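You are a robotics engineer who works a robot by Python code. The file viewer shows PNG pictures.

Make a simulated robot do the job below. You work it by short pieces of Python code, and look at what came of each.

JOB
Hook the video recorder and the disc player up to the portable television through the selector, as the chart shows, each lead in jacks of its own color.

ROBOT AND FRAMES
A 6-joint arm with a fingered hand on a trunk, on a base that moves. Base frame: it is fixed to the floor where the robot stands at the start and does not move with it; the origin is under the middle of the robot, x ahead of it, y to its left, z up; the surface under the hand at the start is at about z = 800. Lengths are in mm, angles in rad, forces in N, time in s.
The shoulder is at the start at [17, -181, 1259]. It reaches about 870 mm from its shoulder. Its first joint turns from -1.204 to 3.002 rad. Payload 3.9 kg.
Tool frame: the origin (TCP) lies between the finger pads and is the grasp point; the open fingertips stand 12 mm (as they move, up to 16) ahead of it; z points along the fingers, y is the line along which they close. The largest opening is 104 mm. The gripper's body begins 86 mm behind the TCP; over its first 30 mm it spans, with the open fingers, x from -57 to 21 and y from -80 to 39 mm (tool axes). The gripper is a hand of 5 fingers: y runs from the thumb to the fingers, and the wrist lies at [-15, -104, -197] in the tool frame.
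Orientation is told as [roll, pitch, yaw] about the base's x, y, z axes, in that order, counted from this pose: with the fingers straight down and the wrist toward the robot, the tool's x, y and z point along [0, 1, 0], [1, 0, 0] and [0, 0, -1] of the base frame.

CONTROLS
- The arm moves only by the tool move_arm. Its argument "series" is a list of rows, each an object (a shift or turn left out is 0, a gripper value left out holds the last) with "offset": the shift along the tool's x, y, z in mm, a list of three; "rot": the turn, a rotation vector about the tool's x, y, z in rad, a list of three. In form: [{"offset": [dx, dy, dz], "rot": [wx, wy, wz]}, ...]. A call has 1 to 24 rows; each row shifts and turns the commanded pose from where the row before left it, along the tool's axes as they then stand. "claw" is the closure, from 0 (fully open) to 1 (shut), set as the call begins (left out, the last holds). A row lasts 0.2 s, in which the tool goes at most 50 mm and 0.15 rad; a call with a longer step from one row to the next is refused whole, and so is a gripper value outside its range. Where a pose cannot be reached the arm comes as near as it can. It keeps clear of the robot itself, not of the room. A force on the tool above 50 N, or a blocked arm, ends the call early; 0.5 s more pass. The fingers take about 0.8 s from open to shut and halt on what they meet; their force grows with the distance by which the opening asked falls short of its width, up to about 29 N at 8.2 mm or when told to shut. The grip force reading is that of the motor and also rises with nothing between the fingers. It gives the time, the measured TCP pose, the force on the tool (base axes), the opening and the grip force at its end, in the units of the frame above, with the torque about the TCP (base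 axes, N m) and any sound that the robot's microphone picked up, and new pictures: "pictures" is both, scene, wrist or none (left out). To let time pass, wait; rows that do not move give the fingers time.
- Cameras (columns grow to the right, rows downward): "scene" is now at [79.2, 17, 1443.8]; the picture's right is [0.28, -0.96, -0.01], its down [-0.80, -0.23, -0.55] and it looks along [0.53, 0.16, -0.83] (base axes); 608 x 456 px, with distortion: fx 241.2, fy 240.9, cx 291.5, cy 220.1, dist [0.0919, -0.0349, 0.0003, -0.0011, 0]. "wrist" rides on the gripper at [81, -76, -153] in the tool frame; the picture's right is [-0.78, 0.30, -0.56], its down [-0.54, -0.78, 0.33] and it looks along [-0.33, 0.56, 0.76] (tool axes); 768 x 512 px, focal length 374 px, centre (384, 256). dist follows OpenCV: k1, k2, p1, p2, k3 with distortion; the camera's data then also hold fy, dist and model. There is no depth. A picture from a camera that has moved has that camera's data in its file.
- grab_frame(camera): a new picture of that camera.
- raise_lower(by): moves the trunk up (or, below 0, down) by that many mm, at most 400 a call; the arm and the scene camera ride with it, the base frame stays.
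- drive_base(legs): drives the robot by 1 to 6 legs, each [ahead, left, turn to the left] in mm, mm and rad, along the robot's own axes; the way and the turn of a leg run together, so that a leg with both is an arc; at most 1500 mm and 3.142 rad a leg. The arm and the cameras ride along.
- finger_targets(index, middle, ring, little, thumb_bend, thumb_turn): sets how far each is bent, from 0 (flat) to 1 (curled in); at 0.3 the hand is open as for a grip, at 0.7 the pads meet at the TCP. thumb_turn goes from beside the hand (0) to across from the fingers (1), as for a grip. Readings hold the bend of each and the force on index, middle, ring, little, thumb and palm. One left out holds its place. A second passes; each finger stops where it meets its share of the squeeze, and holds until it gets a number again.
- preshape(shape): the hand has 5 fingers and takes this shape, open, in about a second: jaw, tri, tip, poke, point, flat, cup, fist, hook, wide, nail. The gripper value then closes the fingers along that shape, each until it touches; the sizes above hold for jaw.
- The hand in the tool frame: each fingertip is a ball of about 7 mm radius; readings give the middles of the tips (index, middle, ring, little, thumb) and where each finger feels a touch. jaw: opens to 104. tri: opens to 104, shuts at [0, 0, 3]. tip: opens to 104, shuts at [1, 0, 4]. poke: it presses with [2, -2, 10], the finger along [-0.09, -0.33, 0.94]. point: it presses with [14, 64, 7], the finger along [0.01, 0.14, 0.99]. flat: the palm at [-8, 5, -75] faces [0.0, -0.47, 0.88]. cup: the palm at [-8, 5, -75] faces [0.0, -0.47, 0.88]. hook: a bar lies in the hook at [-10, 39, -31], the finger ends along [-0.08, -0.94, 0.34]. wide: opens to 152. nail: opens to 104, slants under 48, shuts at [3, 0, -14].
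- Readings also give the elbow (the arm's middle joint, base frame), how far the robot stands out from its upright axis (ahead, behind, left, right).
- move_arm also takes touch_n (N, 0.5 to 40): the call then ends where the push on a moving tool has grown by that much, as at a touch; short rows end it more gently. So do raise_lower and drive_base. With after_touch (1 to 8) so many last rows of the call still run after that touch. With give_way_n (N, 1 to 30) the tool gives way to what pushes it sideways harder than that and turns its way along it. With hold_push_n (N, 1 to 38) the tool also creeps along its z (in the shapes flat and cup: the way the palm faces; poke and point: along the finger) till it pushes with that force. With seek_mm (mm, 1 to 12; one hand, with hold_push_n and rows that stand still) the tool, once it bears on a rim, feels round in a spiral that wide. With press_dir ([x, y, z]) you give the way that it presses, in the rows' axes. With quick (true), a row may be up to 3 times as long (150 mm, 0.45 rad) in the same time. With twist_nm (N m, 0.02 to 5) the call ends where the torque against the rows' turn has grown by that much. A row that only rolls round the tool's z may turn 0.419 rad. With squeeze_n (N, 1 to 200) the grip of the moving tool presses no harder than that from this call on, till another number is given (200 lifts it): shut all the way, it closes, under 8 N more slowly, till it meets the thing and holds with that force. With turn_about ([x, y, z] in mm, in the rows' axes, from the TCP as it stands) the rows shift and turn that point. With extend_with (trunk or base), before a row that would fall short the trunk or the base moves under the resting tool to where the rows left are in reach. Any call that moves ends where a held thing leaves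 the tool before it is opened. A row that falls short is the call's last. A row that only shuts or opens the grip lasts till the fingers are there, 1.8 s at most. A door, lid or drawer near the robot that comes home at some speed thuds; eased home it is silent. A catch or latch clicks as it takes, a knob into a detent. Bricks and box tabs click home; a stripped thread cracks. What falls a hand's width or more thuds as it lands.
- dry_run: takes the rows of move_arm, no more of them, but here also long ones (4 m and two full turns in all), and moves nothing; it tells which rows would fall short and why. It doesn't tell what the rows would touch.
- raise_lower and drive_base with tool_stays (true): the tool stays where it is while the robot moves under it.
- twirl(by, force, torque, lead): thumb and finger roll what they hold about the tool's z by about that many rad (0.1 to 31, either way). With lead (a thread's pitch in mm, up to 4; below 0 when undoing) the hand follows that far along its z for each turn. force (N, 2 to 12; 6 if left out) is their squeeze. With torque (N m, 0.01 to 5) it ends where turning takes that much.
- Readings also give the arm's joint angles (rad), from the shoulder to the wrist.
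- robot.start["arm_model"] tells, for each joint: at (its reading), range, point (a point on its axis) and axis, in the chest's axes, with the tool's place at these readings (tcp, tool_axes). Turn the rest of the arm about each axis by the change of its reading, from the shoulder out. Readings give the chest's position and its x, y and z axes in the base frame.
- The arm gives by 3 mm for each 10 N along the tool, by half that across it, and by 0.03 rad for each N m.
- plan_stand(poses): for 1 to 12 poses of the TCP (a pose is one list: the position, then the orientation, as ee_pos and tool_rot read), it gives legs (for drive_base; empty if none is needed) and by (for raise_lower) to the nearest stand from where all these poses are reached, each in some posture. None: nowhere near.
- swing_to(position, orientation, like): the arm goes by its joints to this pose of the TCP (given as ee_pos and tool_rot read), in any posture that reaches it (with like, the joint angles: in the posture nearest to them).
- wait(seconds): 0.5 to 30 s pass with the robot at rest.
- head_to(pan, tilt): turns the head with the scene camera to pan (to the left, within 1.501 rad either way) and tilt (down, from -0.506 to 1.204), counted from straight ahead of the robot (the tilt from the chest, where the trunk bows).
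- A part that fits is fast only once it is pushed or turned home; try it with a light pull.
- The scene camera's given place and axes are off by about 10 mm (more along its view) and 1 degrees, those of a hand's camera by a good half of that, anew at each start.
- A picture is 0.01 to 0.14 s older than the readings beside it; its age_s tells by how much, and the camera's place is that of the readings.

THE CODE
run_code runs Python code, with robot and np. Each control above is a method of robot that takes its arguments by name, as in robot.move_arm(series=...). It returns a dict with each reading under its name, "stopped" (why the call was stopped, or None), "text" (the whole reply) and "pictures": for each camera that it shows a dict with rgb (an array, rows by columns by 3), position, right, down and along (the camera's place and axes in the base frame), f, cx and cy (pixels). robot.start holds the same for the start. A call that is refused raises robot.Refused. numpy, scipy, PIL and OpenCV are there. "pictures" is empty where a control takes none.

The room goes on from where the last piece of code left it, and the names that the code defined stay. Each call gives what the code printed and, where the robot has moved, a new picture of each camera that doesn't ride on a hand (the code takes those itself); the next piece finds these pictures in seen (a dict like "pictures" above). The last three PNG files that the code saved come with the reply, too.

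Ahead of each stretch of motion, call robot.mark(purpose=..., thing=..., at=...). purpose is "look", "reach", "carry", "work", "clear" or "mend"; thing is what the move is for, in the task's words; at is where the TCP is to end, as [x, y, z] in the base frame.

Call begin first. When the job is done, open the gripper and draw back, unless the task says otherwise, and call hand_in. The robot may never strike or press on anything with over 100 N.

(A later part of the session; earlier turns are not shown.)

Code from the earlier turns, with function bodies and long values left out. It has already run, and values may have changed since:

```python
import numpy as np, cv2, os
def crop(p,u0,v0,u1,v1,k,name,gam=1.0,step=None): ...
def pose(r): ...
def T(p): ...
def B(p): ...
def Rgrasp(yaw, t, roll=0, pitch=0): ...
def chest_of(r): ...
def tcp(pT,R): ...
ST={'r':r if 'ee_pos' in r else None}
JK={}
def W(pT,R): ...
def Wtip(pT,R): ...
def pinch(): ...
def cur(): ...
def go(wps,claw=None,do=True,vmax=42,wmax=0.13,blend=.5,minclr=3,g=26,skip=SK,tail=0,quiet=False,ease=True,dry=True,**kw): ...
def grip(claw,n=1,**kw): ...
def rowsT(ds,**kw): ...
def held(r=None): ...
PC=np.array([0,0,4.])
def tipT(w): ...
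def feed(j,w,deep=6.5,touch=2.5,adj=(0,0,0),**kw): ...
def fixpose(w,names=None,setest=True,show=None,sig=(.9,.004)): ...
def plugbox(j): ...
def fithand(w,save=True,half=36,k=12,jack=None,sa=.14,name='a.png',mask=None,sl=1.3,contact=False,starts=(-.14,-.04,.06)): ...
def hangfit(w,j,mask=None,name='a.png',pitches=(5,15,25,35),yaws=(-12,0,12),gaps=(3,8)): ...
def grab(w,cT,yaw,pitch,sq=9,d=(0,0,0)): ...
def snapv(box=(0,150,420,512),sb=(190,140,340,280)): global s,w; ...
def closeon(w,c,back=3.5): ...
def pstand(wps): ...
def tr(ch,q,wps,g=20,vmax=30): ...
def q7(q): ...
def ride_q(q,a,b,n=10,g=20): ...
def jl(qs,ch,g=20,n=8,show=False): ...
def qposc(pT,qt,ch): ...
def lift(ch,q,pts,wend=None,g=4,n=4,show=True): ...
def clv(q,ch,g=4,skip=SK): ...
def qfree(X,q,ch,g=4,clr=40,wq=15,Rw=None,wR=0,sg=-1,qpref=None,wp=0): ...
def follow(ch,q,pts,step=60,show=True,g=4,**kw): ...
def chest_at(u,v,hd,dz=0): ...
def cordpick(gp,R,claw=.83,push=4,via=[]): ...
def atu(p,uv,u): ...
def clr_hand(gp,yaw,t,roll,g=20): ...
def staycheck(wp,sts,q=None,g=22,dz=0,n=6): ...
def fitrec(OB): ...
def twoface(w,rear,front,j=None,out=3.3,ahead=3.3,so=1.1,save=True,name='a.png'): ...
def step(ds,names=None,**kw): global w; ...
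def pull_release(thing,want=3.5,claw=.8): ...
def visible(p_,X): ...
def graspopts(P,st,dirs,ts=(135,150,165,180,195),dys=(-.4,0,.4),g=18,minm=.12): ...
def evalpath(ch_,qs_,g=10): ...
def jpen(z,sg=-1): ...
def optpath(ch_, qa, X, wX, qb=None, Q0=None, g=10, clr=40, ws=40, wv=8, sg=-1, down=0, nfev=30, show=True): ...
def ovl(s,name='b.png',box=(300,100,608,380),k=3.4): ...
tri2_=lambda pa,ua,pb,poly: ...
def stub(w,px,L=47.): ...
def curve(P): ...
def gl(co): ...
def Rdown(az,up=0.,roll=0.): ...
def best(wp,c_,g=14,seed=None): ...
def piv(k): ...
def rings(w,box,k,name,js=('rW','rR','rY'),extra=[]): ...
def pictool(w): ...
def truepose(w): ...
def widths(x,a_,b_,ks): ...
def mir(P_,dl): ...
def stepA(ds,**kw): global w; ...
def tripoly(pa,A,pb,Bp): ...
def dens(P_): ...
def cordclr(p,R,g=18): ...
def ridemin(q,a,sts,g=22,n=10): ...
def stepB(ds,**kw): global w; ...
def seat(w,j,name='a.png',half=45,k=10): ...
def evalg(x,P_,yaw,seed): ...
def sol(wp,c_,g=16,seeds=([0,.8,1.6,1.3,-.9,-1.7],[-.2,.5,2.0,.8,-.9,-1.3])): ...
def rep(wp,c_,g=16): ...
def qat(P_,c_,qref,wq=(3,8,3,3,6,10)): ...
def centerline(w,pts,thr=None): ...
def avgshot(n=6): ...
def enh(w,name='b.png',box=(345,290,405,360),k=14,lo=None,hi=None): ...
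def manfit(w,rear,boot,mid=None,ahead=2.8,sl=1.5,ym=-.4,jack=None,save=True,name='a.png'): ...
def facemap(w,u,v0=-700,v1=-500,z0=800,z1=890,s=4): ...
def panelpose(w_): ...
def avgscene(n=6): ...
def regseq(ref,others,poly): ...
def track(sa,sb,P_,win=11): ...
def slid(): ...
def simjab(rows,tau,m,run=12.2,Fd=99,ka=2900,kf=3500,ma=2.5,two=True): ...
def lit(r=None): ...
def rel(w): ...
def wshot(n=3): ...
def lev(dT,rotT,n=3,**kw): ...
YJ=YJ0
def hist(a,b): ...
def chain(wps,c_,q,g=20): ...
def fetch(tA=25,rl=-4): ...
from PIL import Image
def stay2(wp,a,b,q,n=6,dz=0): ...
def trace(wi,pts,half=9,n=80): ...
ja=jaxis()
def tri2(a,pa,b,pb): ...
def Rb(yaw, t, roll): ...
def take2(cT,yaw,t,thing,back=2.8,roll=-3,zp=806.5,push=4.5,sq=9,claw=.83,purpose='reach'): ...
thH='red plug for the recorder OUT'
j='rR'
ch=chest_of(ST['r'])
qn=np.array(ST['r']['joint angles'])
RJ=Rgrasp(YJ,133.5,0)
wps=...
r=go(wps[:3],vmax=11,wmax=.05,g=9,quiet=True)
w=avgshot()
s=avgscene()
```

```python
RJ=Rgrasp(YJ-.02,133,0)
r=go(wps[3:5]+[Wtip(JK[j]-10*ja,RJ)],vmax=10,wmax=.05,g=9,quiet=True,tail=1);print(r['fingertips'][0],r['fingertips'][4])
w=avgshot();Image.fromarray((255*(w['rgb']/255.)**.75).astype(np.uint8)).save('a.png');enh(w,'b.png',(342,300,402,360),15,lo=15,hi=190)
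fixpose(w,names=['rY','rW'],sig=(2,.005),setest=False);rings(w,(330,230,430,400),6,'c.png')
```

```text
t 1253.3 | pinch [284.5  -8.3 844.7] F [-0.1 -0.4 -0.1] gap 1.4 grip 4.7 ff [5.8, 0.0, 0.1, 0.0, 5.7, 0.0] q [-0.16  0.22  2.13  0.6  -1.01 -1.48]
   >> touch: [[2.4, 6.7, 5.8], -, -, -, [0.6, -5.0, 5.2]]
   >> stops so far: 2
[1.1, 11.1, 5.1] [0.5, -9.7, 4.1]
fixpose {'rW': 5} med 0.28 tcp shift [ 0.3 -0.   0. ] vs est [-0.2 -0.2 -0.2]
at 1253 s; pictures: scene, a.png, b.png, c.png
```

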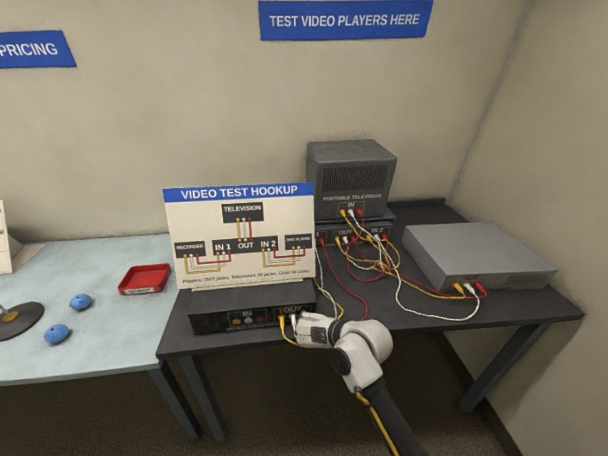

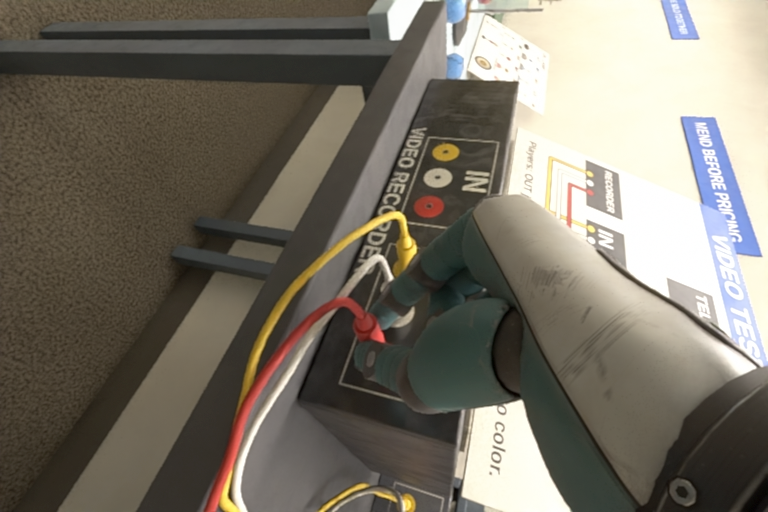

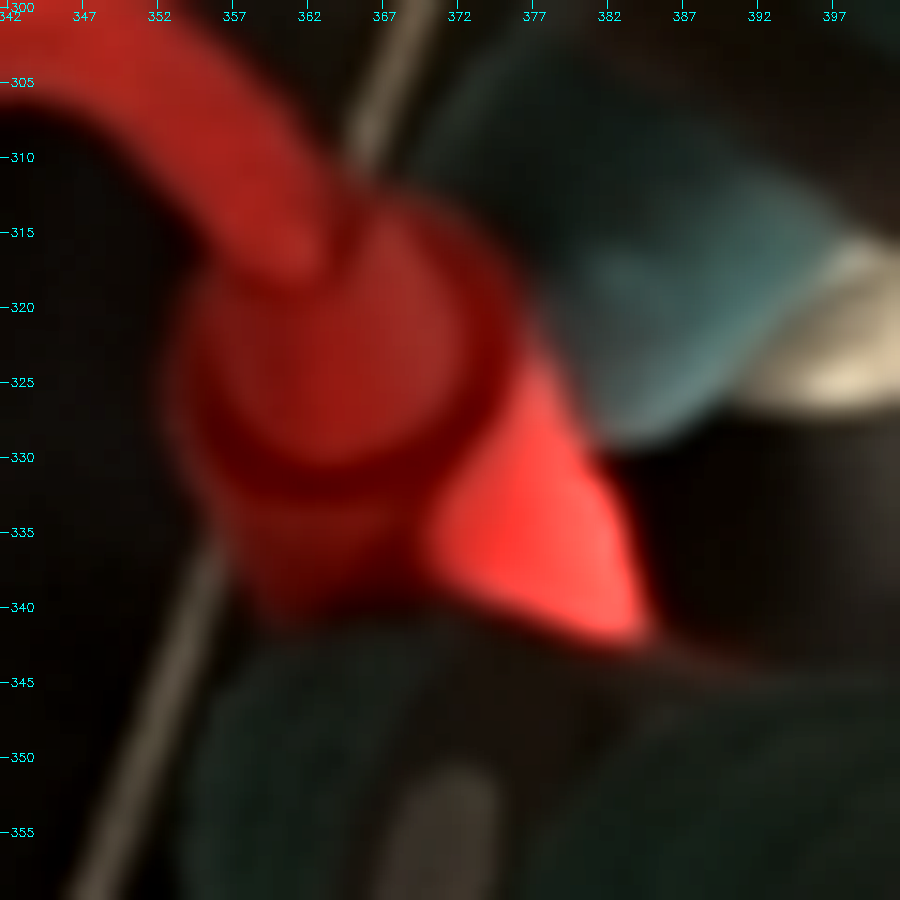

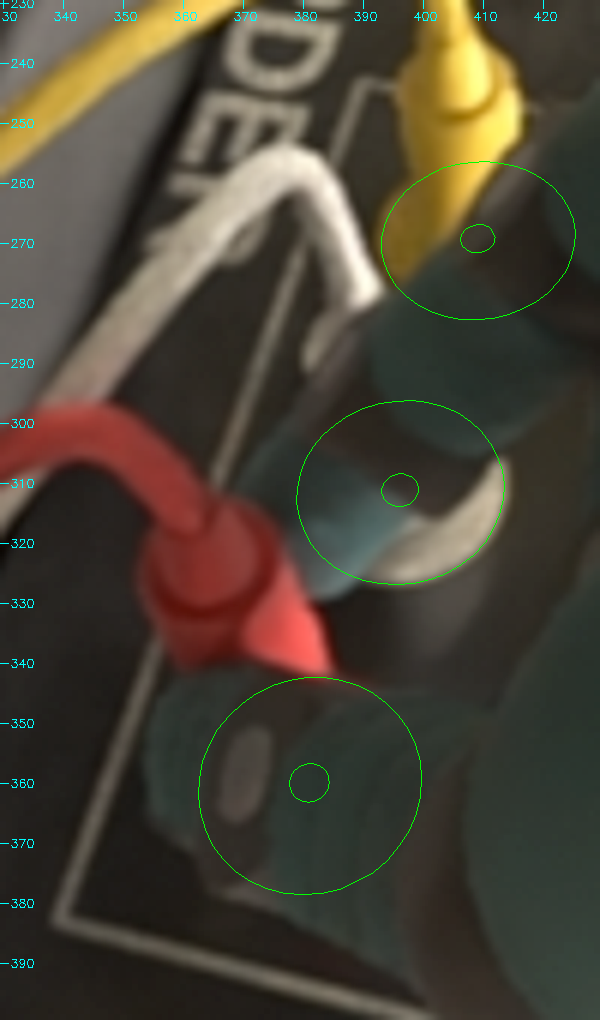

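```python
im=fithand(w,save=False,jack=j,sa=.06,starts=(-.02,.03,.08))
manfit(w,(364.4,322.8),(361.0,314.2),mid=(371.9,340),ym=.5,jack=j,name='b.png');print(list(JK))
```

```text
starts [(np.float64(26.3), [-11.0, 2.0, -0.6]), (np.float64(25.7), [-11.2, 2.4, -1.0]), (np.float64(27.4), [-10.9, 2.0, -0.6])]
in hand c [ 0.1  0.6 10.4] a [-0.688  0.105  0.718] out,ahead (4.5, 4.5) | yaw,pitch [5.6 0.6] n [22, 0, 3, 8, 0] ('tip-jack', array([-10.9,   2. ,  -0.6]))
manfit c [1.  0.4 9.9] a [-0.676  0.063  0.734] (4.7, 3.6) yaw,pitch [ 3.2 -0.5] [-11.8   0.7  -1.4]
['i1Y', 'i1W', 'i1R', 'oY', 'oW', 'oR', 'i2Y', 'i2W', 'i2R', 'tvY', 'dY', 'rY', 'tvW', 'dW', 'rW', 'tvR', 'dR', 'rR']
at 1253 s; pictures: a.png, b.png
```

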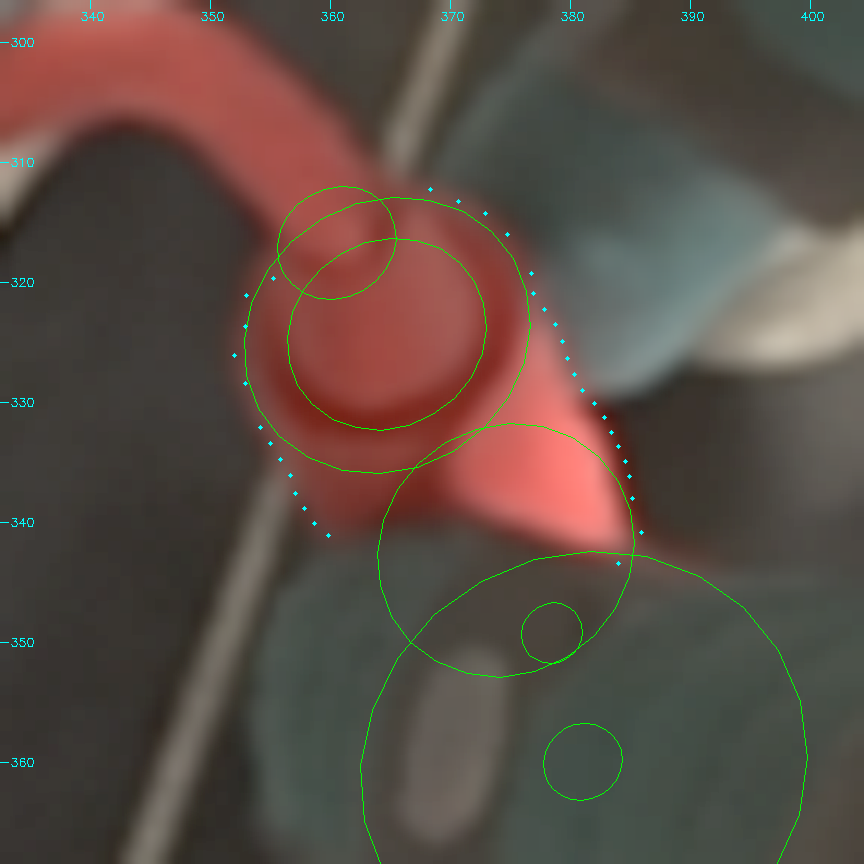

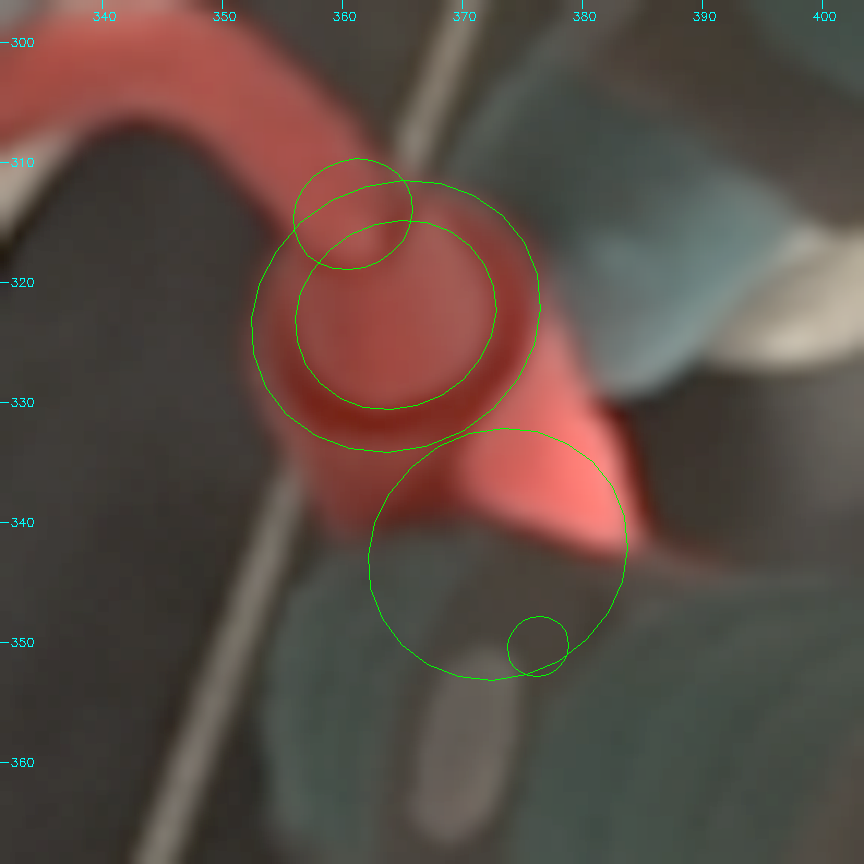

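```python
NM=['rY','rW','rR']
robot.mark(purpose='work',thing=thH,at=Wtip(JK[j]+14*ja,RJ)[0].tolist())
r=feed(j,w,adj=(0,-.3,-.2),deep=7,touch=3);print(r['fingertips'][0],r['fingertips'][4])
if r['stopped']: ST['est']=pose(r)
w=avgshot();fixpose(w,names=NM,sig=(2,.005),setest=False);print((tipT(w)-JK[j]).round(1));enh(w,'b.png',(342,300,407,365),14,lo=15,hi=190)
```

```text
t 1255.4 | pinch [299.5  -7.9 846.4] F [-0.2  1.1 -0.4] gap 1.3 grip 5.4 ff [8.1, 0.0, 0.1, 0.0, 7.0, 0.0] q [-0.11  0.23  2.09  0.62 -1.01 -1.48]
   >> touch: [[1.1, 7.0, 6.3], -, -, -, [2.0, -4.8, 5.1]]
   >> stops so far: 2
   >> stopped in row 7: the force on the tool changed by as much as was asked; the commanded pose now lies on the row's line, as far along as the tool got
[1.1, 11.1, 5.1] [-0.3, -10.1, 4.2]
fixpose {'rY': 5} med 0.19 tcp shift [ 1.6 -1.1  0.1] vs est [ 1.6 -1.1  0.1]
[4.5 0.1 0.5]
at 1255 s; pictures: scene, b.png
```

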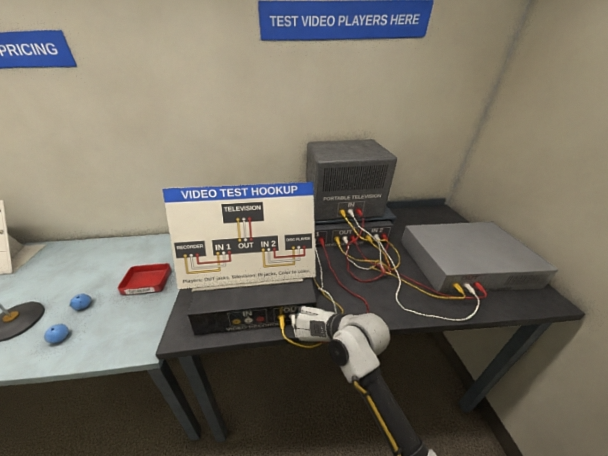

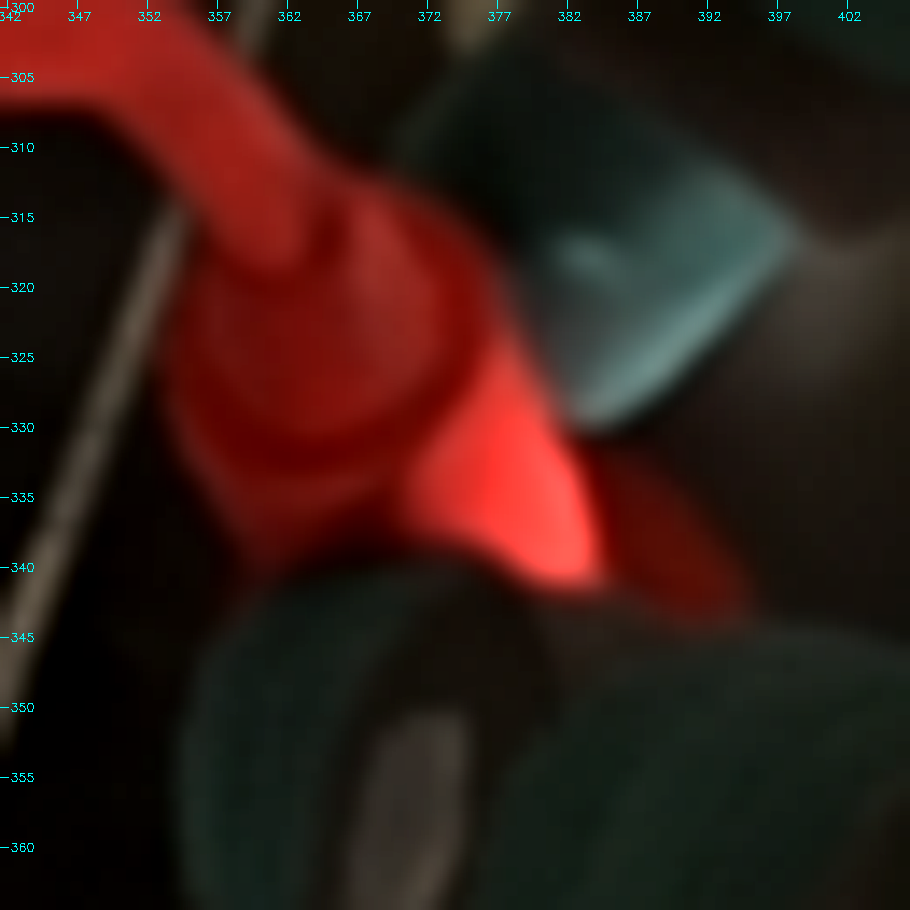

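```python
r=stepB([[2.0,.3,-.2],[2.0,.2,-.2],[1.5,0,0]],claw=1.0,squeeze_n=8)
```

```text
t 1256.8 | pinch [304.7  -7.3 845.3] F [-4.7 -0.1  0.3] gap 0.8 grip 8.2 ff [10.2, 0.0, 0.1, 0.0, 9.1, 0.1] q [-0.1   0.23  2.07  0.62 -1.02 -1.48]
   >> touch: [[0.8, 6.6, 6.1], -, -, -, [2.0, -5.3, 5.7]]
   >> stops so far: 2
   mean [-5.2  1.1  0.2] [1.1, 11.1, 5.1] [-0.3, -10.1, 4.2]
fixpose {'rY': 5, 'rR': 3} med 0.37 tcp shift [-0.2 -1.6  0.6] vs est [-0.5 -1.5 -0.1]
   d [21.1  1.6 -4.7]
at 1257 s; pictures: scene, a.png
```

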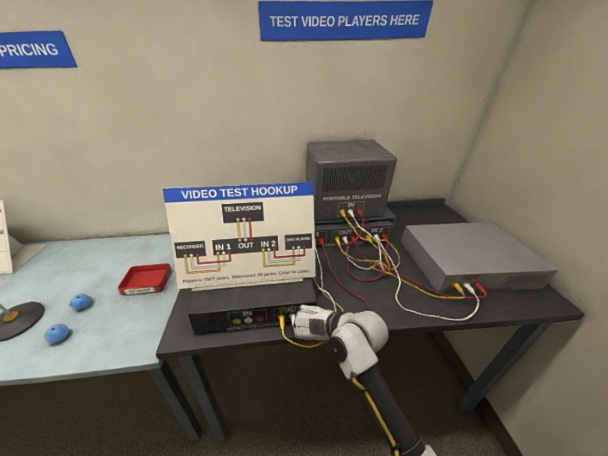

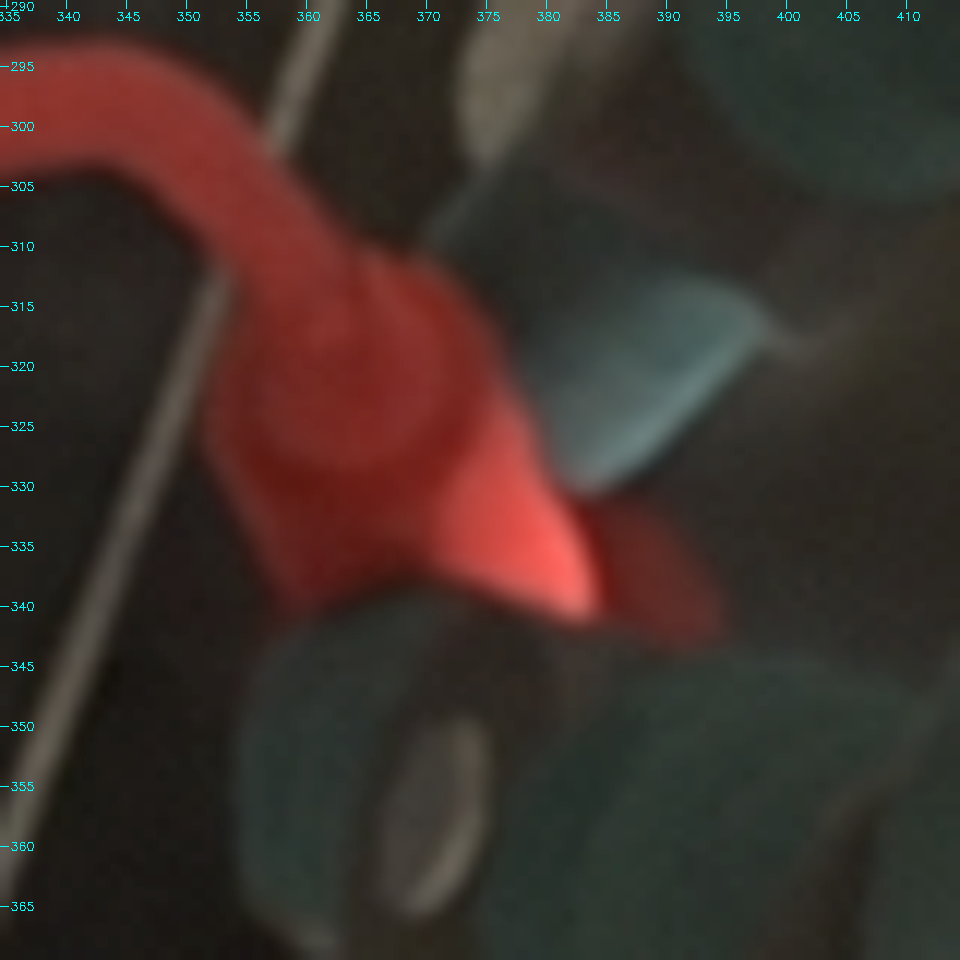

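```python
r=stepB([[2.2,.3,0],[2.2,.3,0]],claw=1.0,squeeze_n=12)
```

```text
t 1257.6 | pinch [307.5  -8.3 847.7] F [-7.  -0.2  2.1] gap 0.8 grip 12.2 ff [14.4, 0.1, 0.1, 0.0, 13.7, 0.1] q [-0.09  0.23  2.07  0.62 -1.02 -1.48]
   >> touch: [[5.1, 6.3, 6.0], -, -, -, [3.4, -4.0, 4.8]]
   >> stops so far: 2
   mean [-6.9 -0.9  1.1] [4.4, 11.3, 6.4] [0.9, -7.8, 2.8]
fixpose {'rY': 6, 'rR': 6} med 0.49 tcp shift [ 0.7 -0.5 -0.5] vs est [-1.2 -2.   1.2]
   d [17.4  1.5 -6.1]
at 1258 s; pictures: scene, a.png
```

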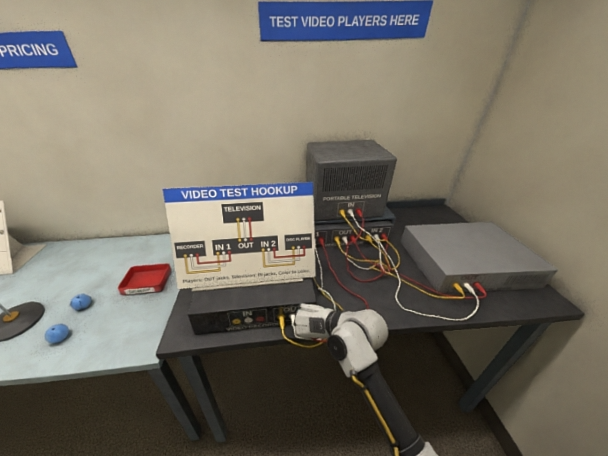

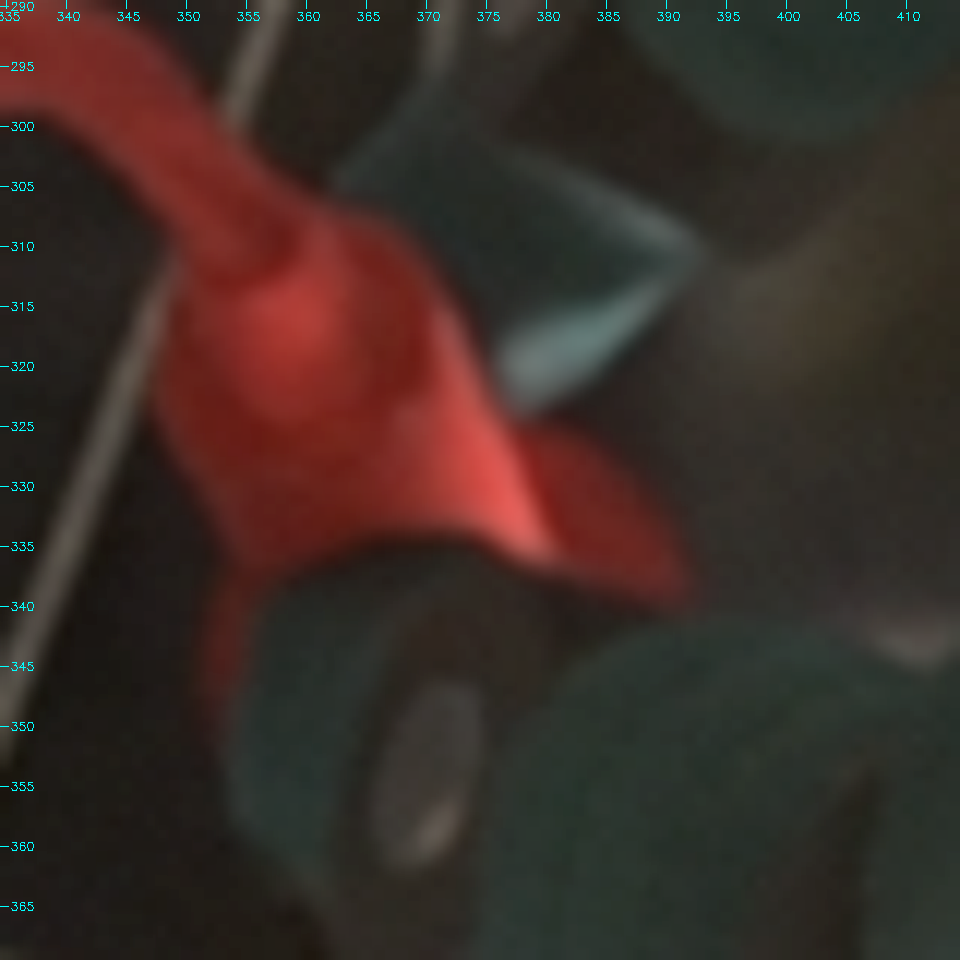

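```python
robot.mark(purpose='reach',thing=thH,at=(pose(ST['r'])[0]+B([-3,0,-7])).tolist())
r=rowsT([[-2,0,0],[-1.8,0,0],[0,0,0]],claw=1.0,squeeze_n=5)
ST['est']=pose(r);r=grip(.85)
r=rowsT([[-1,.7,-3],[-1,.7,-3],[0,0,0]])
w=avgshot();fixpose(w,names=NM,sig=(2,.005),setest=False);pp,RR_=truepose(w);print('   d',(JK[j]-T(pp+RR_@PC)).round(1),r['fingertips'][0],r['fingertips'][4])
enh(w,'b.png',(340,295,410,370),13,lo=15,hi=190);ch_,ah_=hangfit(w,j)
```

```text
t 1258.7 | pinch [305.4  -7.5 847.7] F [-3.2  0.4  1. ] gap 0.1 grip 5.2 ff [7.4, 0.1, 0.0, 0.1, 6.8, 0.0] q [-0.09  0.23  2.08  0.62 -1.02 -1.48]
   >> touch: [[1.6, 6.5, 5.9], -, -, -, [2.1, -3.8, 5.0]]
   >> stops so far: 2
t 1260.1 | pinch [307.4  -8.8 845.5] F [ 0.2 -1.1  0.3] gap 13.8 grip 0.2 ff [0.0, 0.0, 0.0, 0.0, 0.0, 0.0] q [-0.09  0.23  2.07  0.62 -1.02 -1.48]
   >> stops so far: 2
t 1261.2 | pinch [305.   -5.8 839.6] F [-0.3 -0.  -0.4] gap 13.3 grip 0.2 ff [0.0, 0.1, 0.0, 0.0, 0.1, 0.0] q [-0.1   0.22  2.06  0.62 -1.   -1.5 ]
   >> stops so far: 2
fixpose {'rY': 3, 'rW': 4, 'rR': 3} med 0.45 tcp shift [-0.2 -1.1 -0.6] vs est [ 1.  -0.6 -2.3]
   d [20.8 -0.4  2.2] [0.3, 14.9, 4.6] [-0.4, -16.1, 3.5]
50.2 gap 5.7 yaw,pitch [5.9 1.2] [305.8  -8.  841.4]
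50.1 gap 5.3 yaw,pitch [5.6 1.5] [306.2  -7.9 841.3]
46.0 gap 8.6 yaw,pitch [ 7.5 -0. ] [303.   -9.2 842.2]
43.0 gap 4.3 yaw,pitch [4.5 2. ] [307.3  -7.9 841.3]
39.4 gap 4.3 yaw,pitch [3.2 5.4] [307.2  -7.  840.5]
at 1261 s; pictures: scene, b.png, a.png
```

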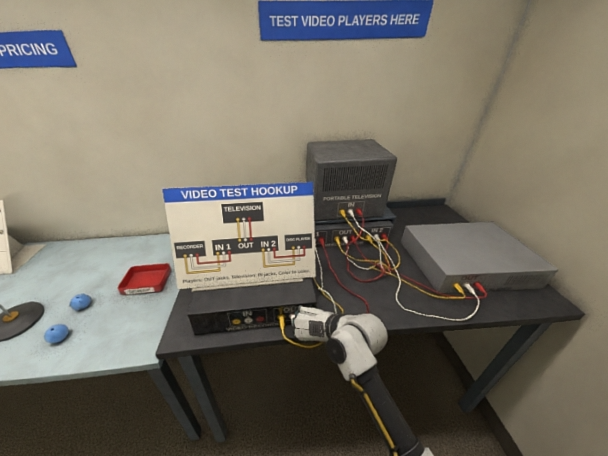

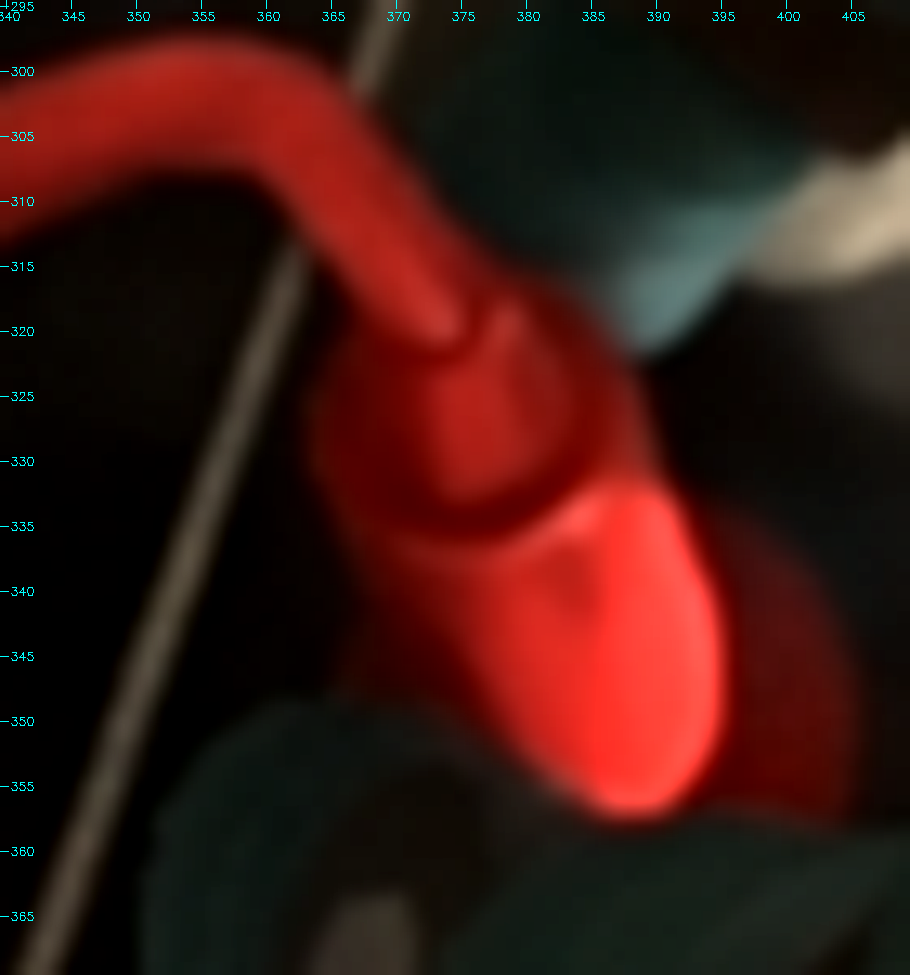

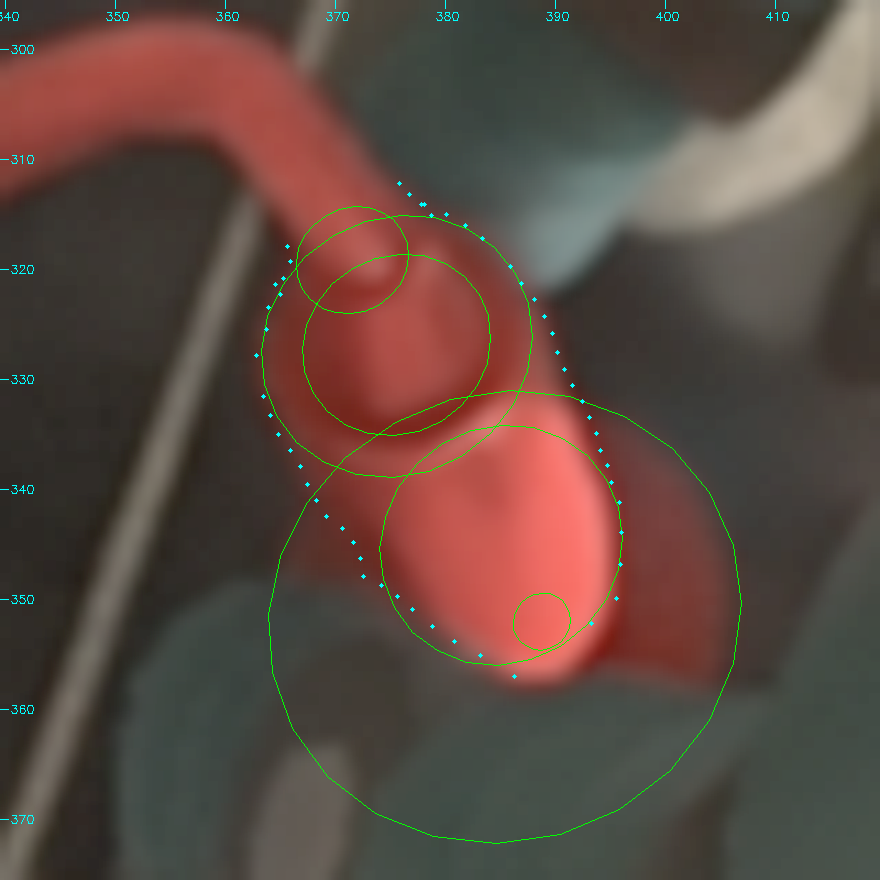

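```python
ST['est']=pose(ST['r'])
robot.mark(purpose='work',thing=thH,at=(cur()[0]+B([8,0,1])).tolist())
r=stepB([[0,0,1.3]],claw=1.0,squeeze_n=11)
if held(): r=stepB([[2.0,0,0],[2.0,0,0],[1.8,0,0]],claw=1.0,squeeze_n=12)
```

```text
t 1262.5 | pinch [304.6  -5.4 841.4] F [ 0.3 -0.2 -0.4] gap 4.4 grip 5.0 ff [5.2, 0.0, 0.0, 0.1, 5.5, 0.0] q [-0.1   0.22  2.06  0.62 -1.01 -1.5 ]
   >> touch: [[-0.3, 6.9, 4.1], -, -, -, [0.2, -5.9, 3.3]]
   >> stops so far: 2
   mean [ 0.9 -0.1 -0. ] [1.5, 11.2, 4.5] [0.2, -10.9, 3.3]
fixpose {'rY': 3, 'rW': 3} med 0.68 tcp shift [-0.7 -0.8 -0.9] vs est [-1.1 -0.4 -0.4]
   d [21.7 -1.1  0.6]
t 1263.6 | pinch [308.2  -7.2 841.9] F [-6.1  0.6 -0.6] gap 7.1 grip 12.3 ff [13.4, 0.0, 0.1, 0.0, 12.4, 0.0] q [-0.09  0.22  2.05  0.62 -1.01 -1.49]
   >> touch: [[0.4, 7.0, 2.9], -, -, -, [0.5, -4.7, 2.6]]
   >> stops so far: 2
   mean [-7.2  0.7  0.2] [1.5, 11.2, 4.5] [1.0, -10.1, 3.4]
fixpose {'rY': 4, 'rR': 3} med 0.25 tcp shift [-0.9  0.  -1.1] vs est [-3.4 -1.3  0. ]
   d [18.3 -0.2  0.2]
at 1264 s; pictures: scene, a.png
```

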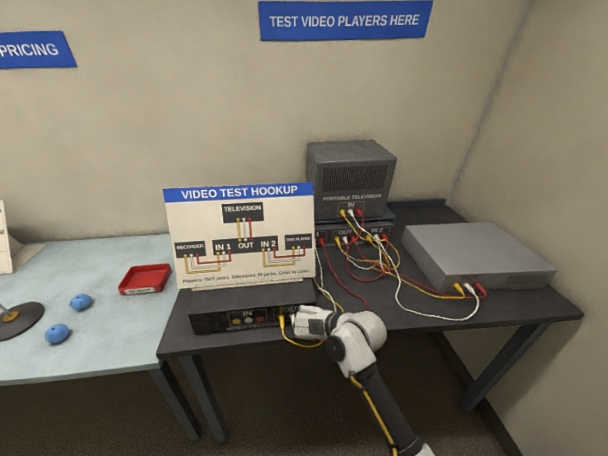

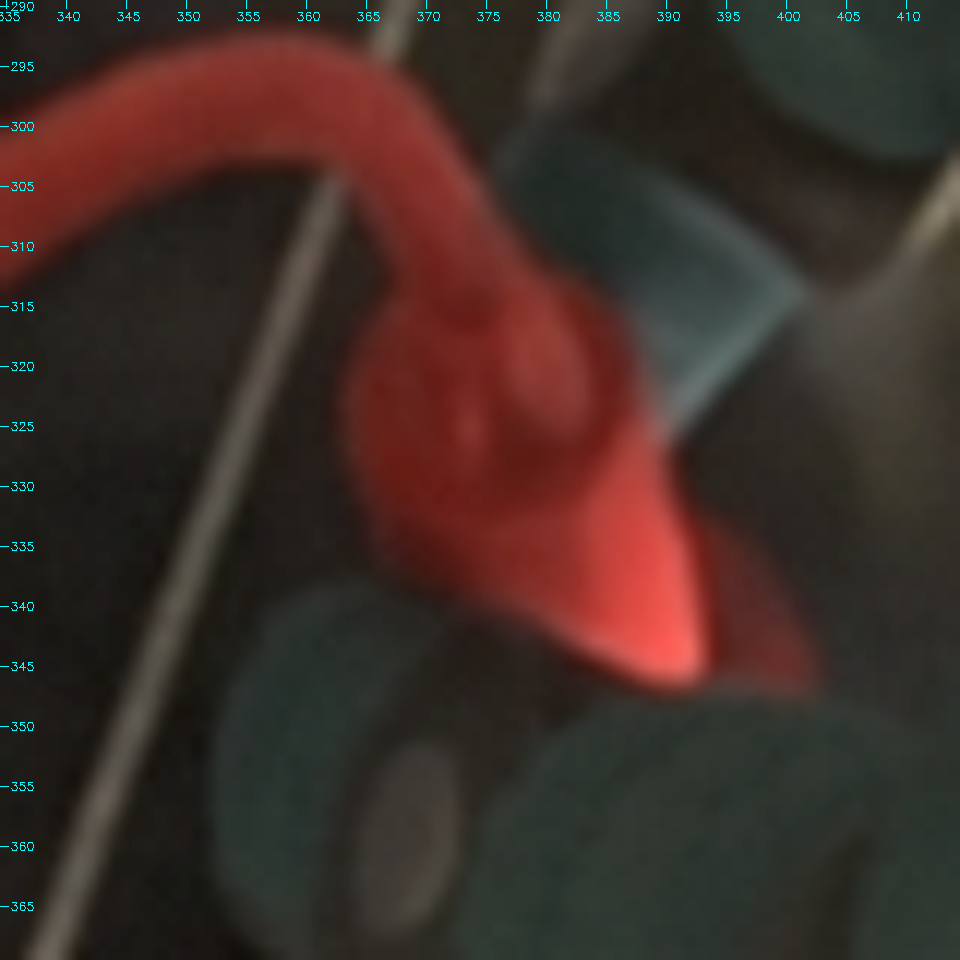

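```python
r=stepB([[2.0,.2,0],[2.0,.1,0]],squeeze_n=13)
```

```text
t 1264.6 | pinch [310.7  -6.  840.2] F [-7.2  1.2 -0.3] gap 7.1 grip 12.6 ff [14.0, 0.0, 0.1, 0.0, 13.3, 0.0] q [-0.08  0.22  2.04  0.63 -1.01 -1.5 ]
   >> touch: [[0.3, 7.1, 2.2], -, -, -, [0.7, -6.1, 1.5]]
   >> heard: snap
   >> stops so far: 2
   mean [-9.   0.1 -0.2] [1.3, 10.0, 4.3] [1.0, -10.1, 3.4]
fixpose {'rY': 4, 'rR': 6} med 0.37 tcp shift [ 0.5 -0.9 -0.5] vs est [-3.5 -1.3 -1.1]
   d [14.4 -0.5  1.3]
at 1265 s; pictures: scene, a.png
```

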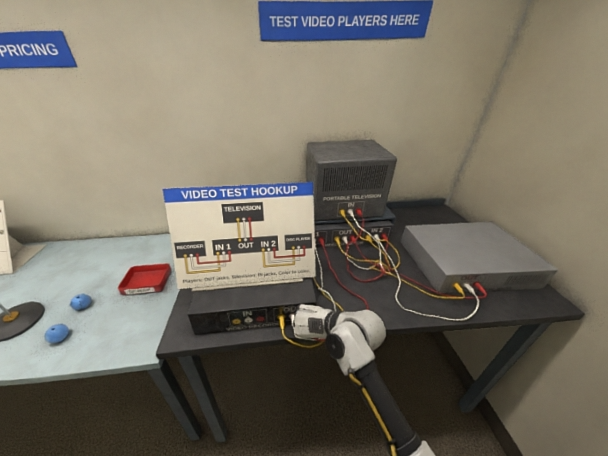

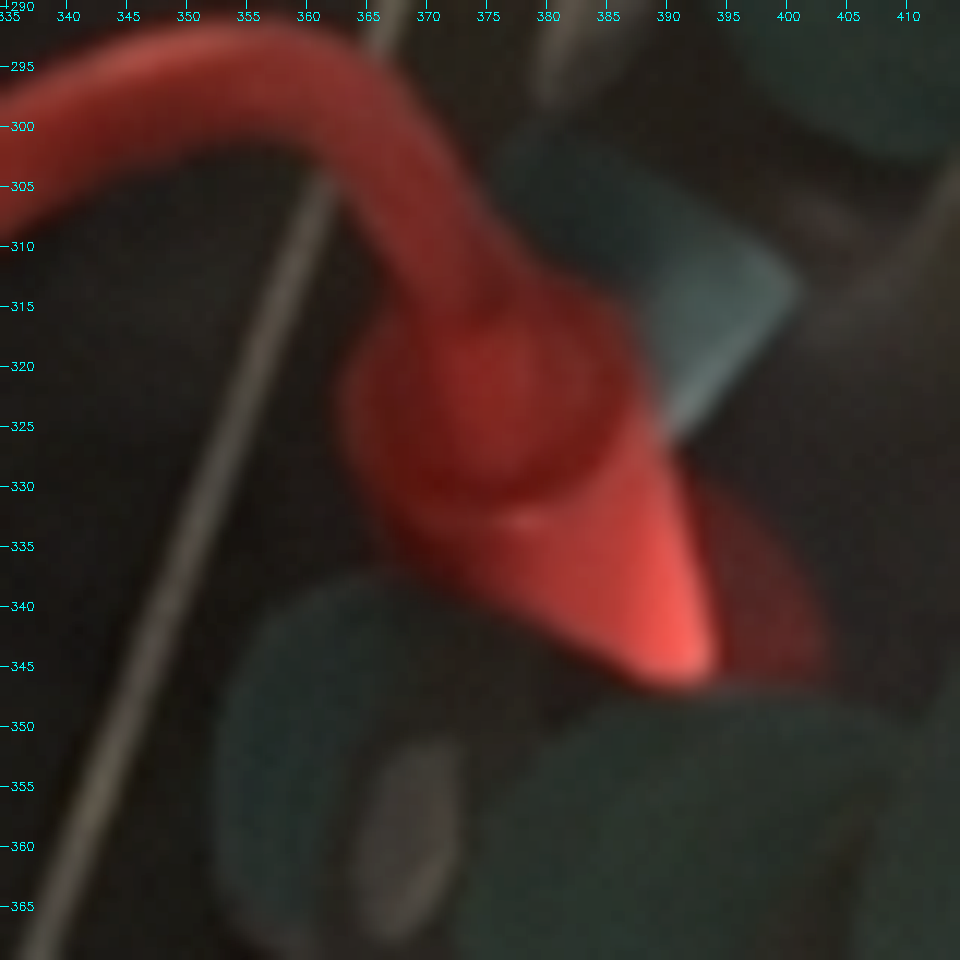

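```python
r=pull_release(thH,want=3.5,claw=.84);plugbox(j)
w=avgshot();fixpose(w,names=NM,sig=(2,.005),setest=False);seat(w,j)
```

```text
t 1265.7 | pinch [309.9  -6.7 842. ] F [ 1.4 -1.4 -0.6] gap 5.4 grip 6.0 ff [6.1, 0.0, 0.0, 0.1, 6.8, 0.1] q [-0.09  0.22  2.05  0.62 -1.01 -1.5 ]
   >> touch: [[-0.1, 5.7, 2.9], -, -, -, [0.1, -5.8, 2.9]]
   >> stops so far: 2
PULL 1.4
Traceback (most recent call last):
  File "code827", line 2, in <module>
    r=pull_release(thH,want=3.5,claw=.84);plugbox(j)
  File "code472", line 5, in pull_release
    assert f>1.5 and held()
           ^^^^^^^^^^^^^^^^
AssertionError
at 1266 s; pictures: scene
```

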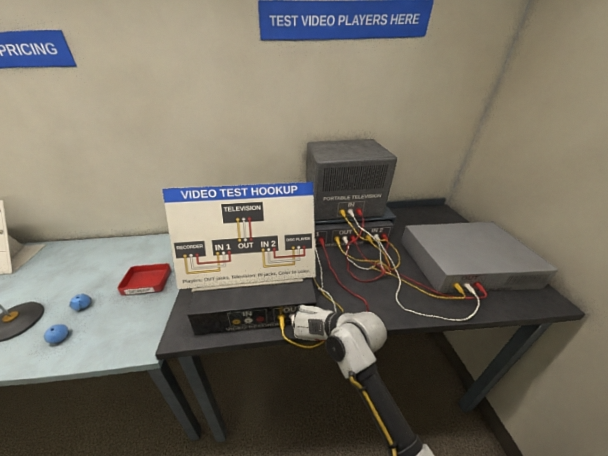

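```python
r=stepB([[-1.2,-.3,0],[-1.1,-.2,0]])
```

```text
t 1267.0 | pinch [306.8  -7.4 838.9] F [ 3.5 -1.3  0.1] gap 6.1 grip 12.8 ff [12.9, 0.0, 0.1, 0.0, 12.6, 0.0] q [-0.1   0.22  2.06  0.62 -1.   -1.5 ]
   >> touch: [[-1.6, 5.5, 2.8], -, -, -, [-3.5, -4.4, 2.4]]
   >> stops so far: 2
   mean [ 4.5 -0.1  0.2] [1.6, 10.7, 3.4] [-2.8, -10.0, 3.5]
fixpose {'rY': 4, 'rR': 4} med 0.18 tcp shift [ 0.5 -0.8  1. ] vs est [ 2.  -2.1 -1. ]
   d [18.3  0.9  1.3]
at 1267 s; pictures: scene, a.png
```

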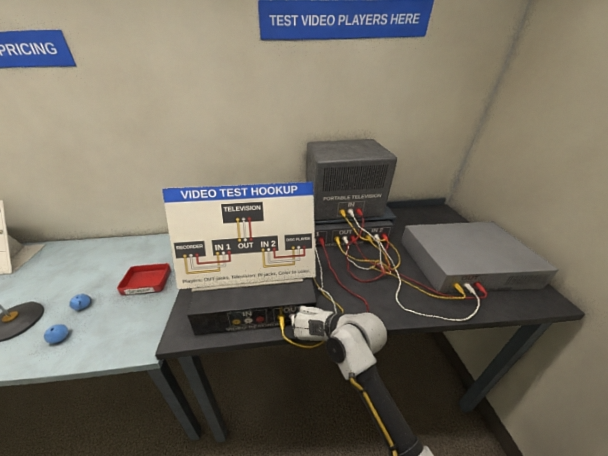

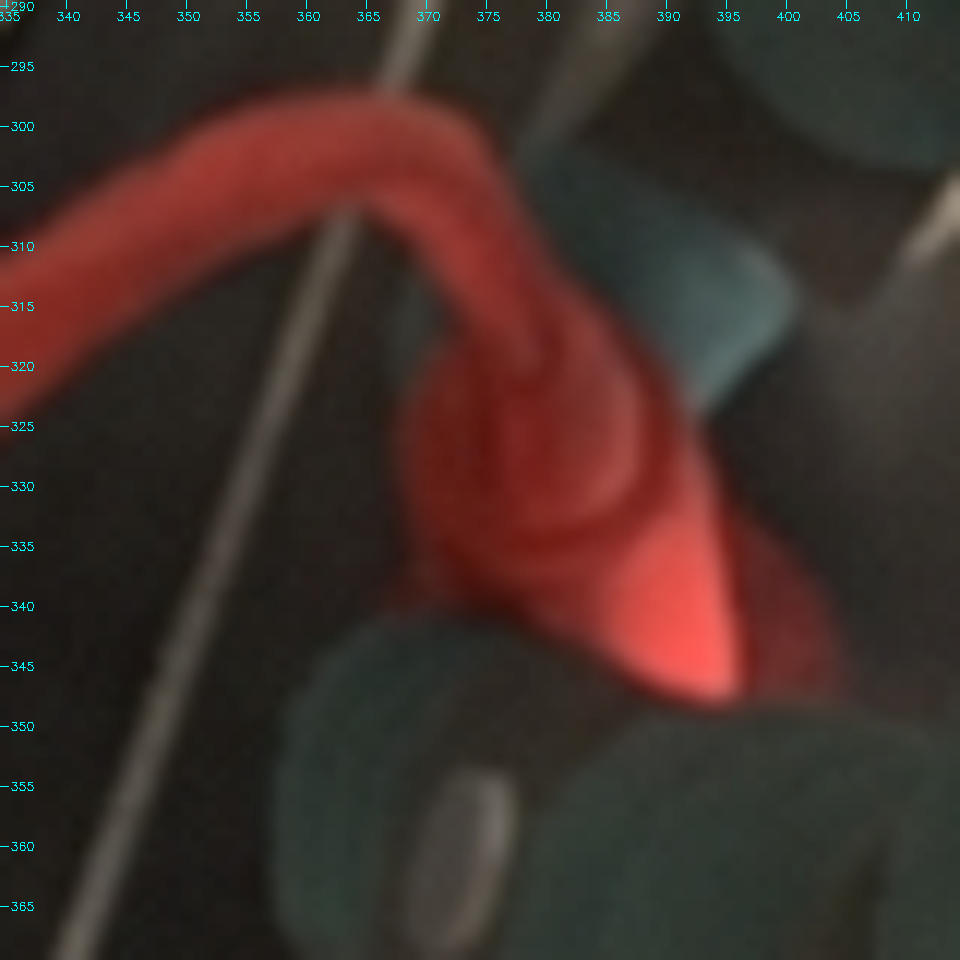

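```python
ST['est']=pose(ST['r'])
robot.mark(purpose='clear',thing=thH,at=tcp([270,-70,920],RJ).tolist())
r=grip(.84);ST['est']=pose(r);plugbox(j)
wps=[W(pinch()+[-8,0,26],RJ),W([275,-30,900],Rgrasp(-.02,138,0)),W([272,-90,925],Rgrasp(-.1,148,0))]
r=go(wps,vmax=28,g=16,quiet=True,tail=1)
w=avgshot();Image.fromarray((255*(w['rgb']/255.)**.8).astype(np.uint8)).save('a.png')
fixpose(w,names=NM,sig=(2,.005),setest=False)
Image.fromarray(np.hstack([seat(w,n,None,32,7) for n in('rY','rW','rR')])).save('b.png')
```

```text
t 1269.4 | pinch [307.4  -7.2 841.3] F [-0.8 -0.2  0.2] gap 15.2 grip 0.0 ff [0.8, 0.0, 0.1, 0.1, 0.1, 0.1] q [-0.09  0.22  2.06  0.62 -1.   -1.5 ]
   >> touch: [[1.2, 28.9, -16.4], -, -, -, -]
   >> stops so far: 2
t 1271.3 | pinch [268.9 -89.9 925.7] F [ 0.7 -0.5  0.3] gap 15.3 grip 0.2 ff [0.1, 0.1, 0.1, 0.1, 0.1, 0.1] q [-0.26  0.97  2.33  0.89 -0.91 -0.75]
   >> stops so far: 2
   miss [-3.1  0.1  0.7]
fixpose {'rW': 8, 'rR': 5} med 0.18 tcp shift [-0.6  0.4  0.1] vs est [-1.1  0.4  0.2]
at 1271 s; pictures: scene, a.png, b.png
```

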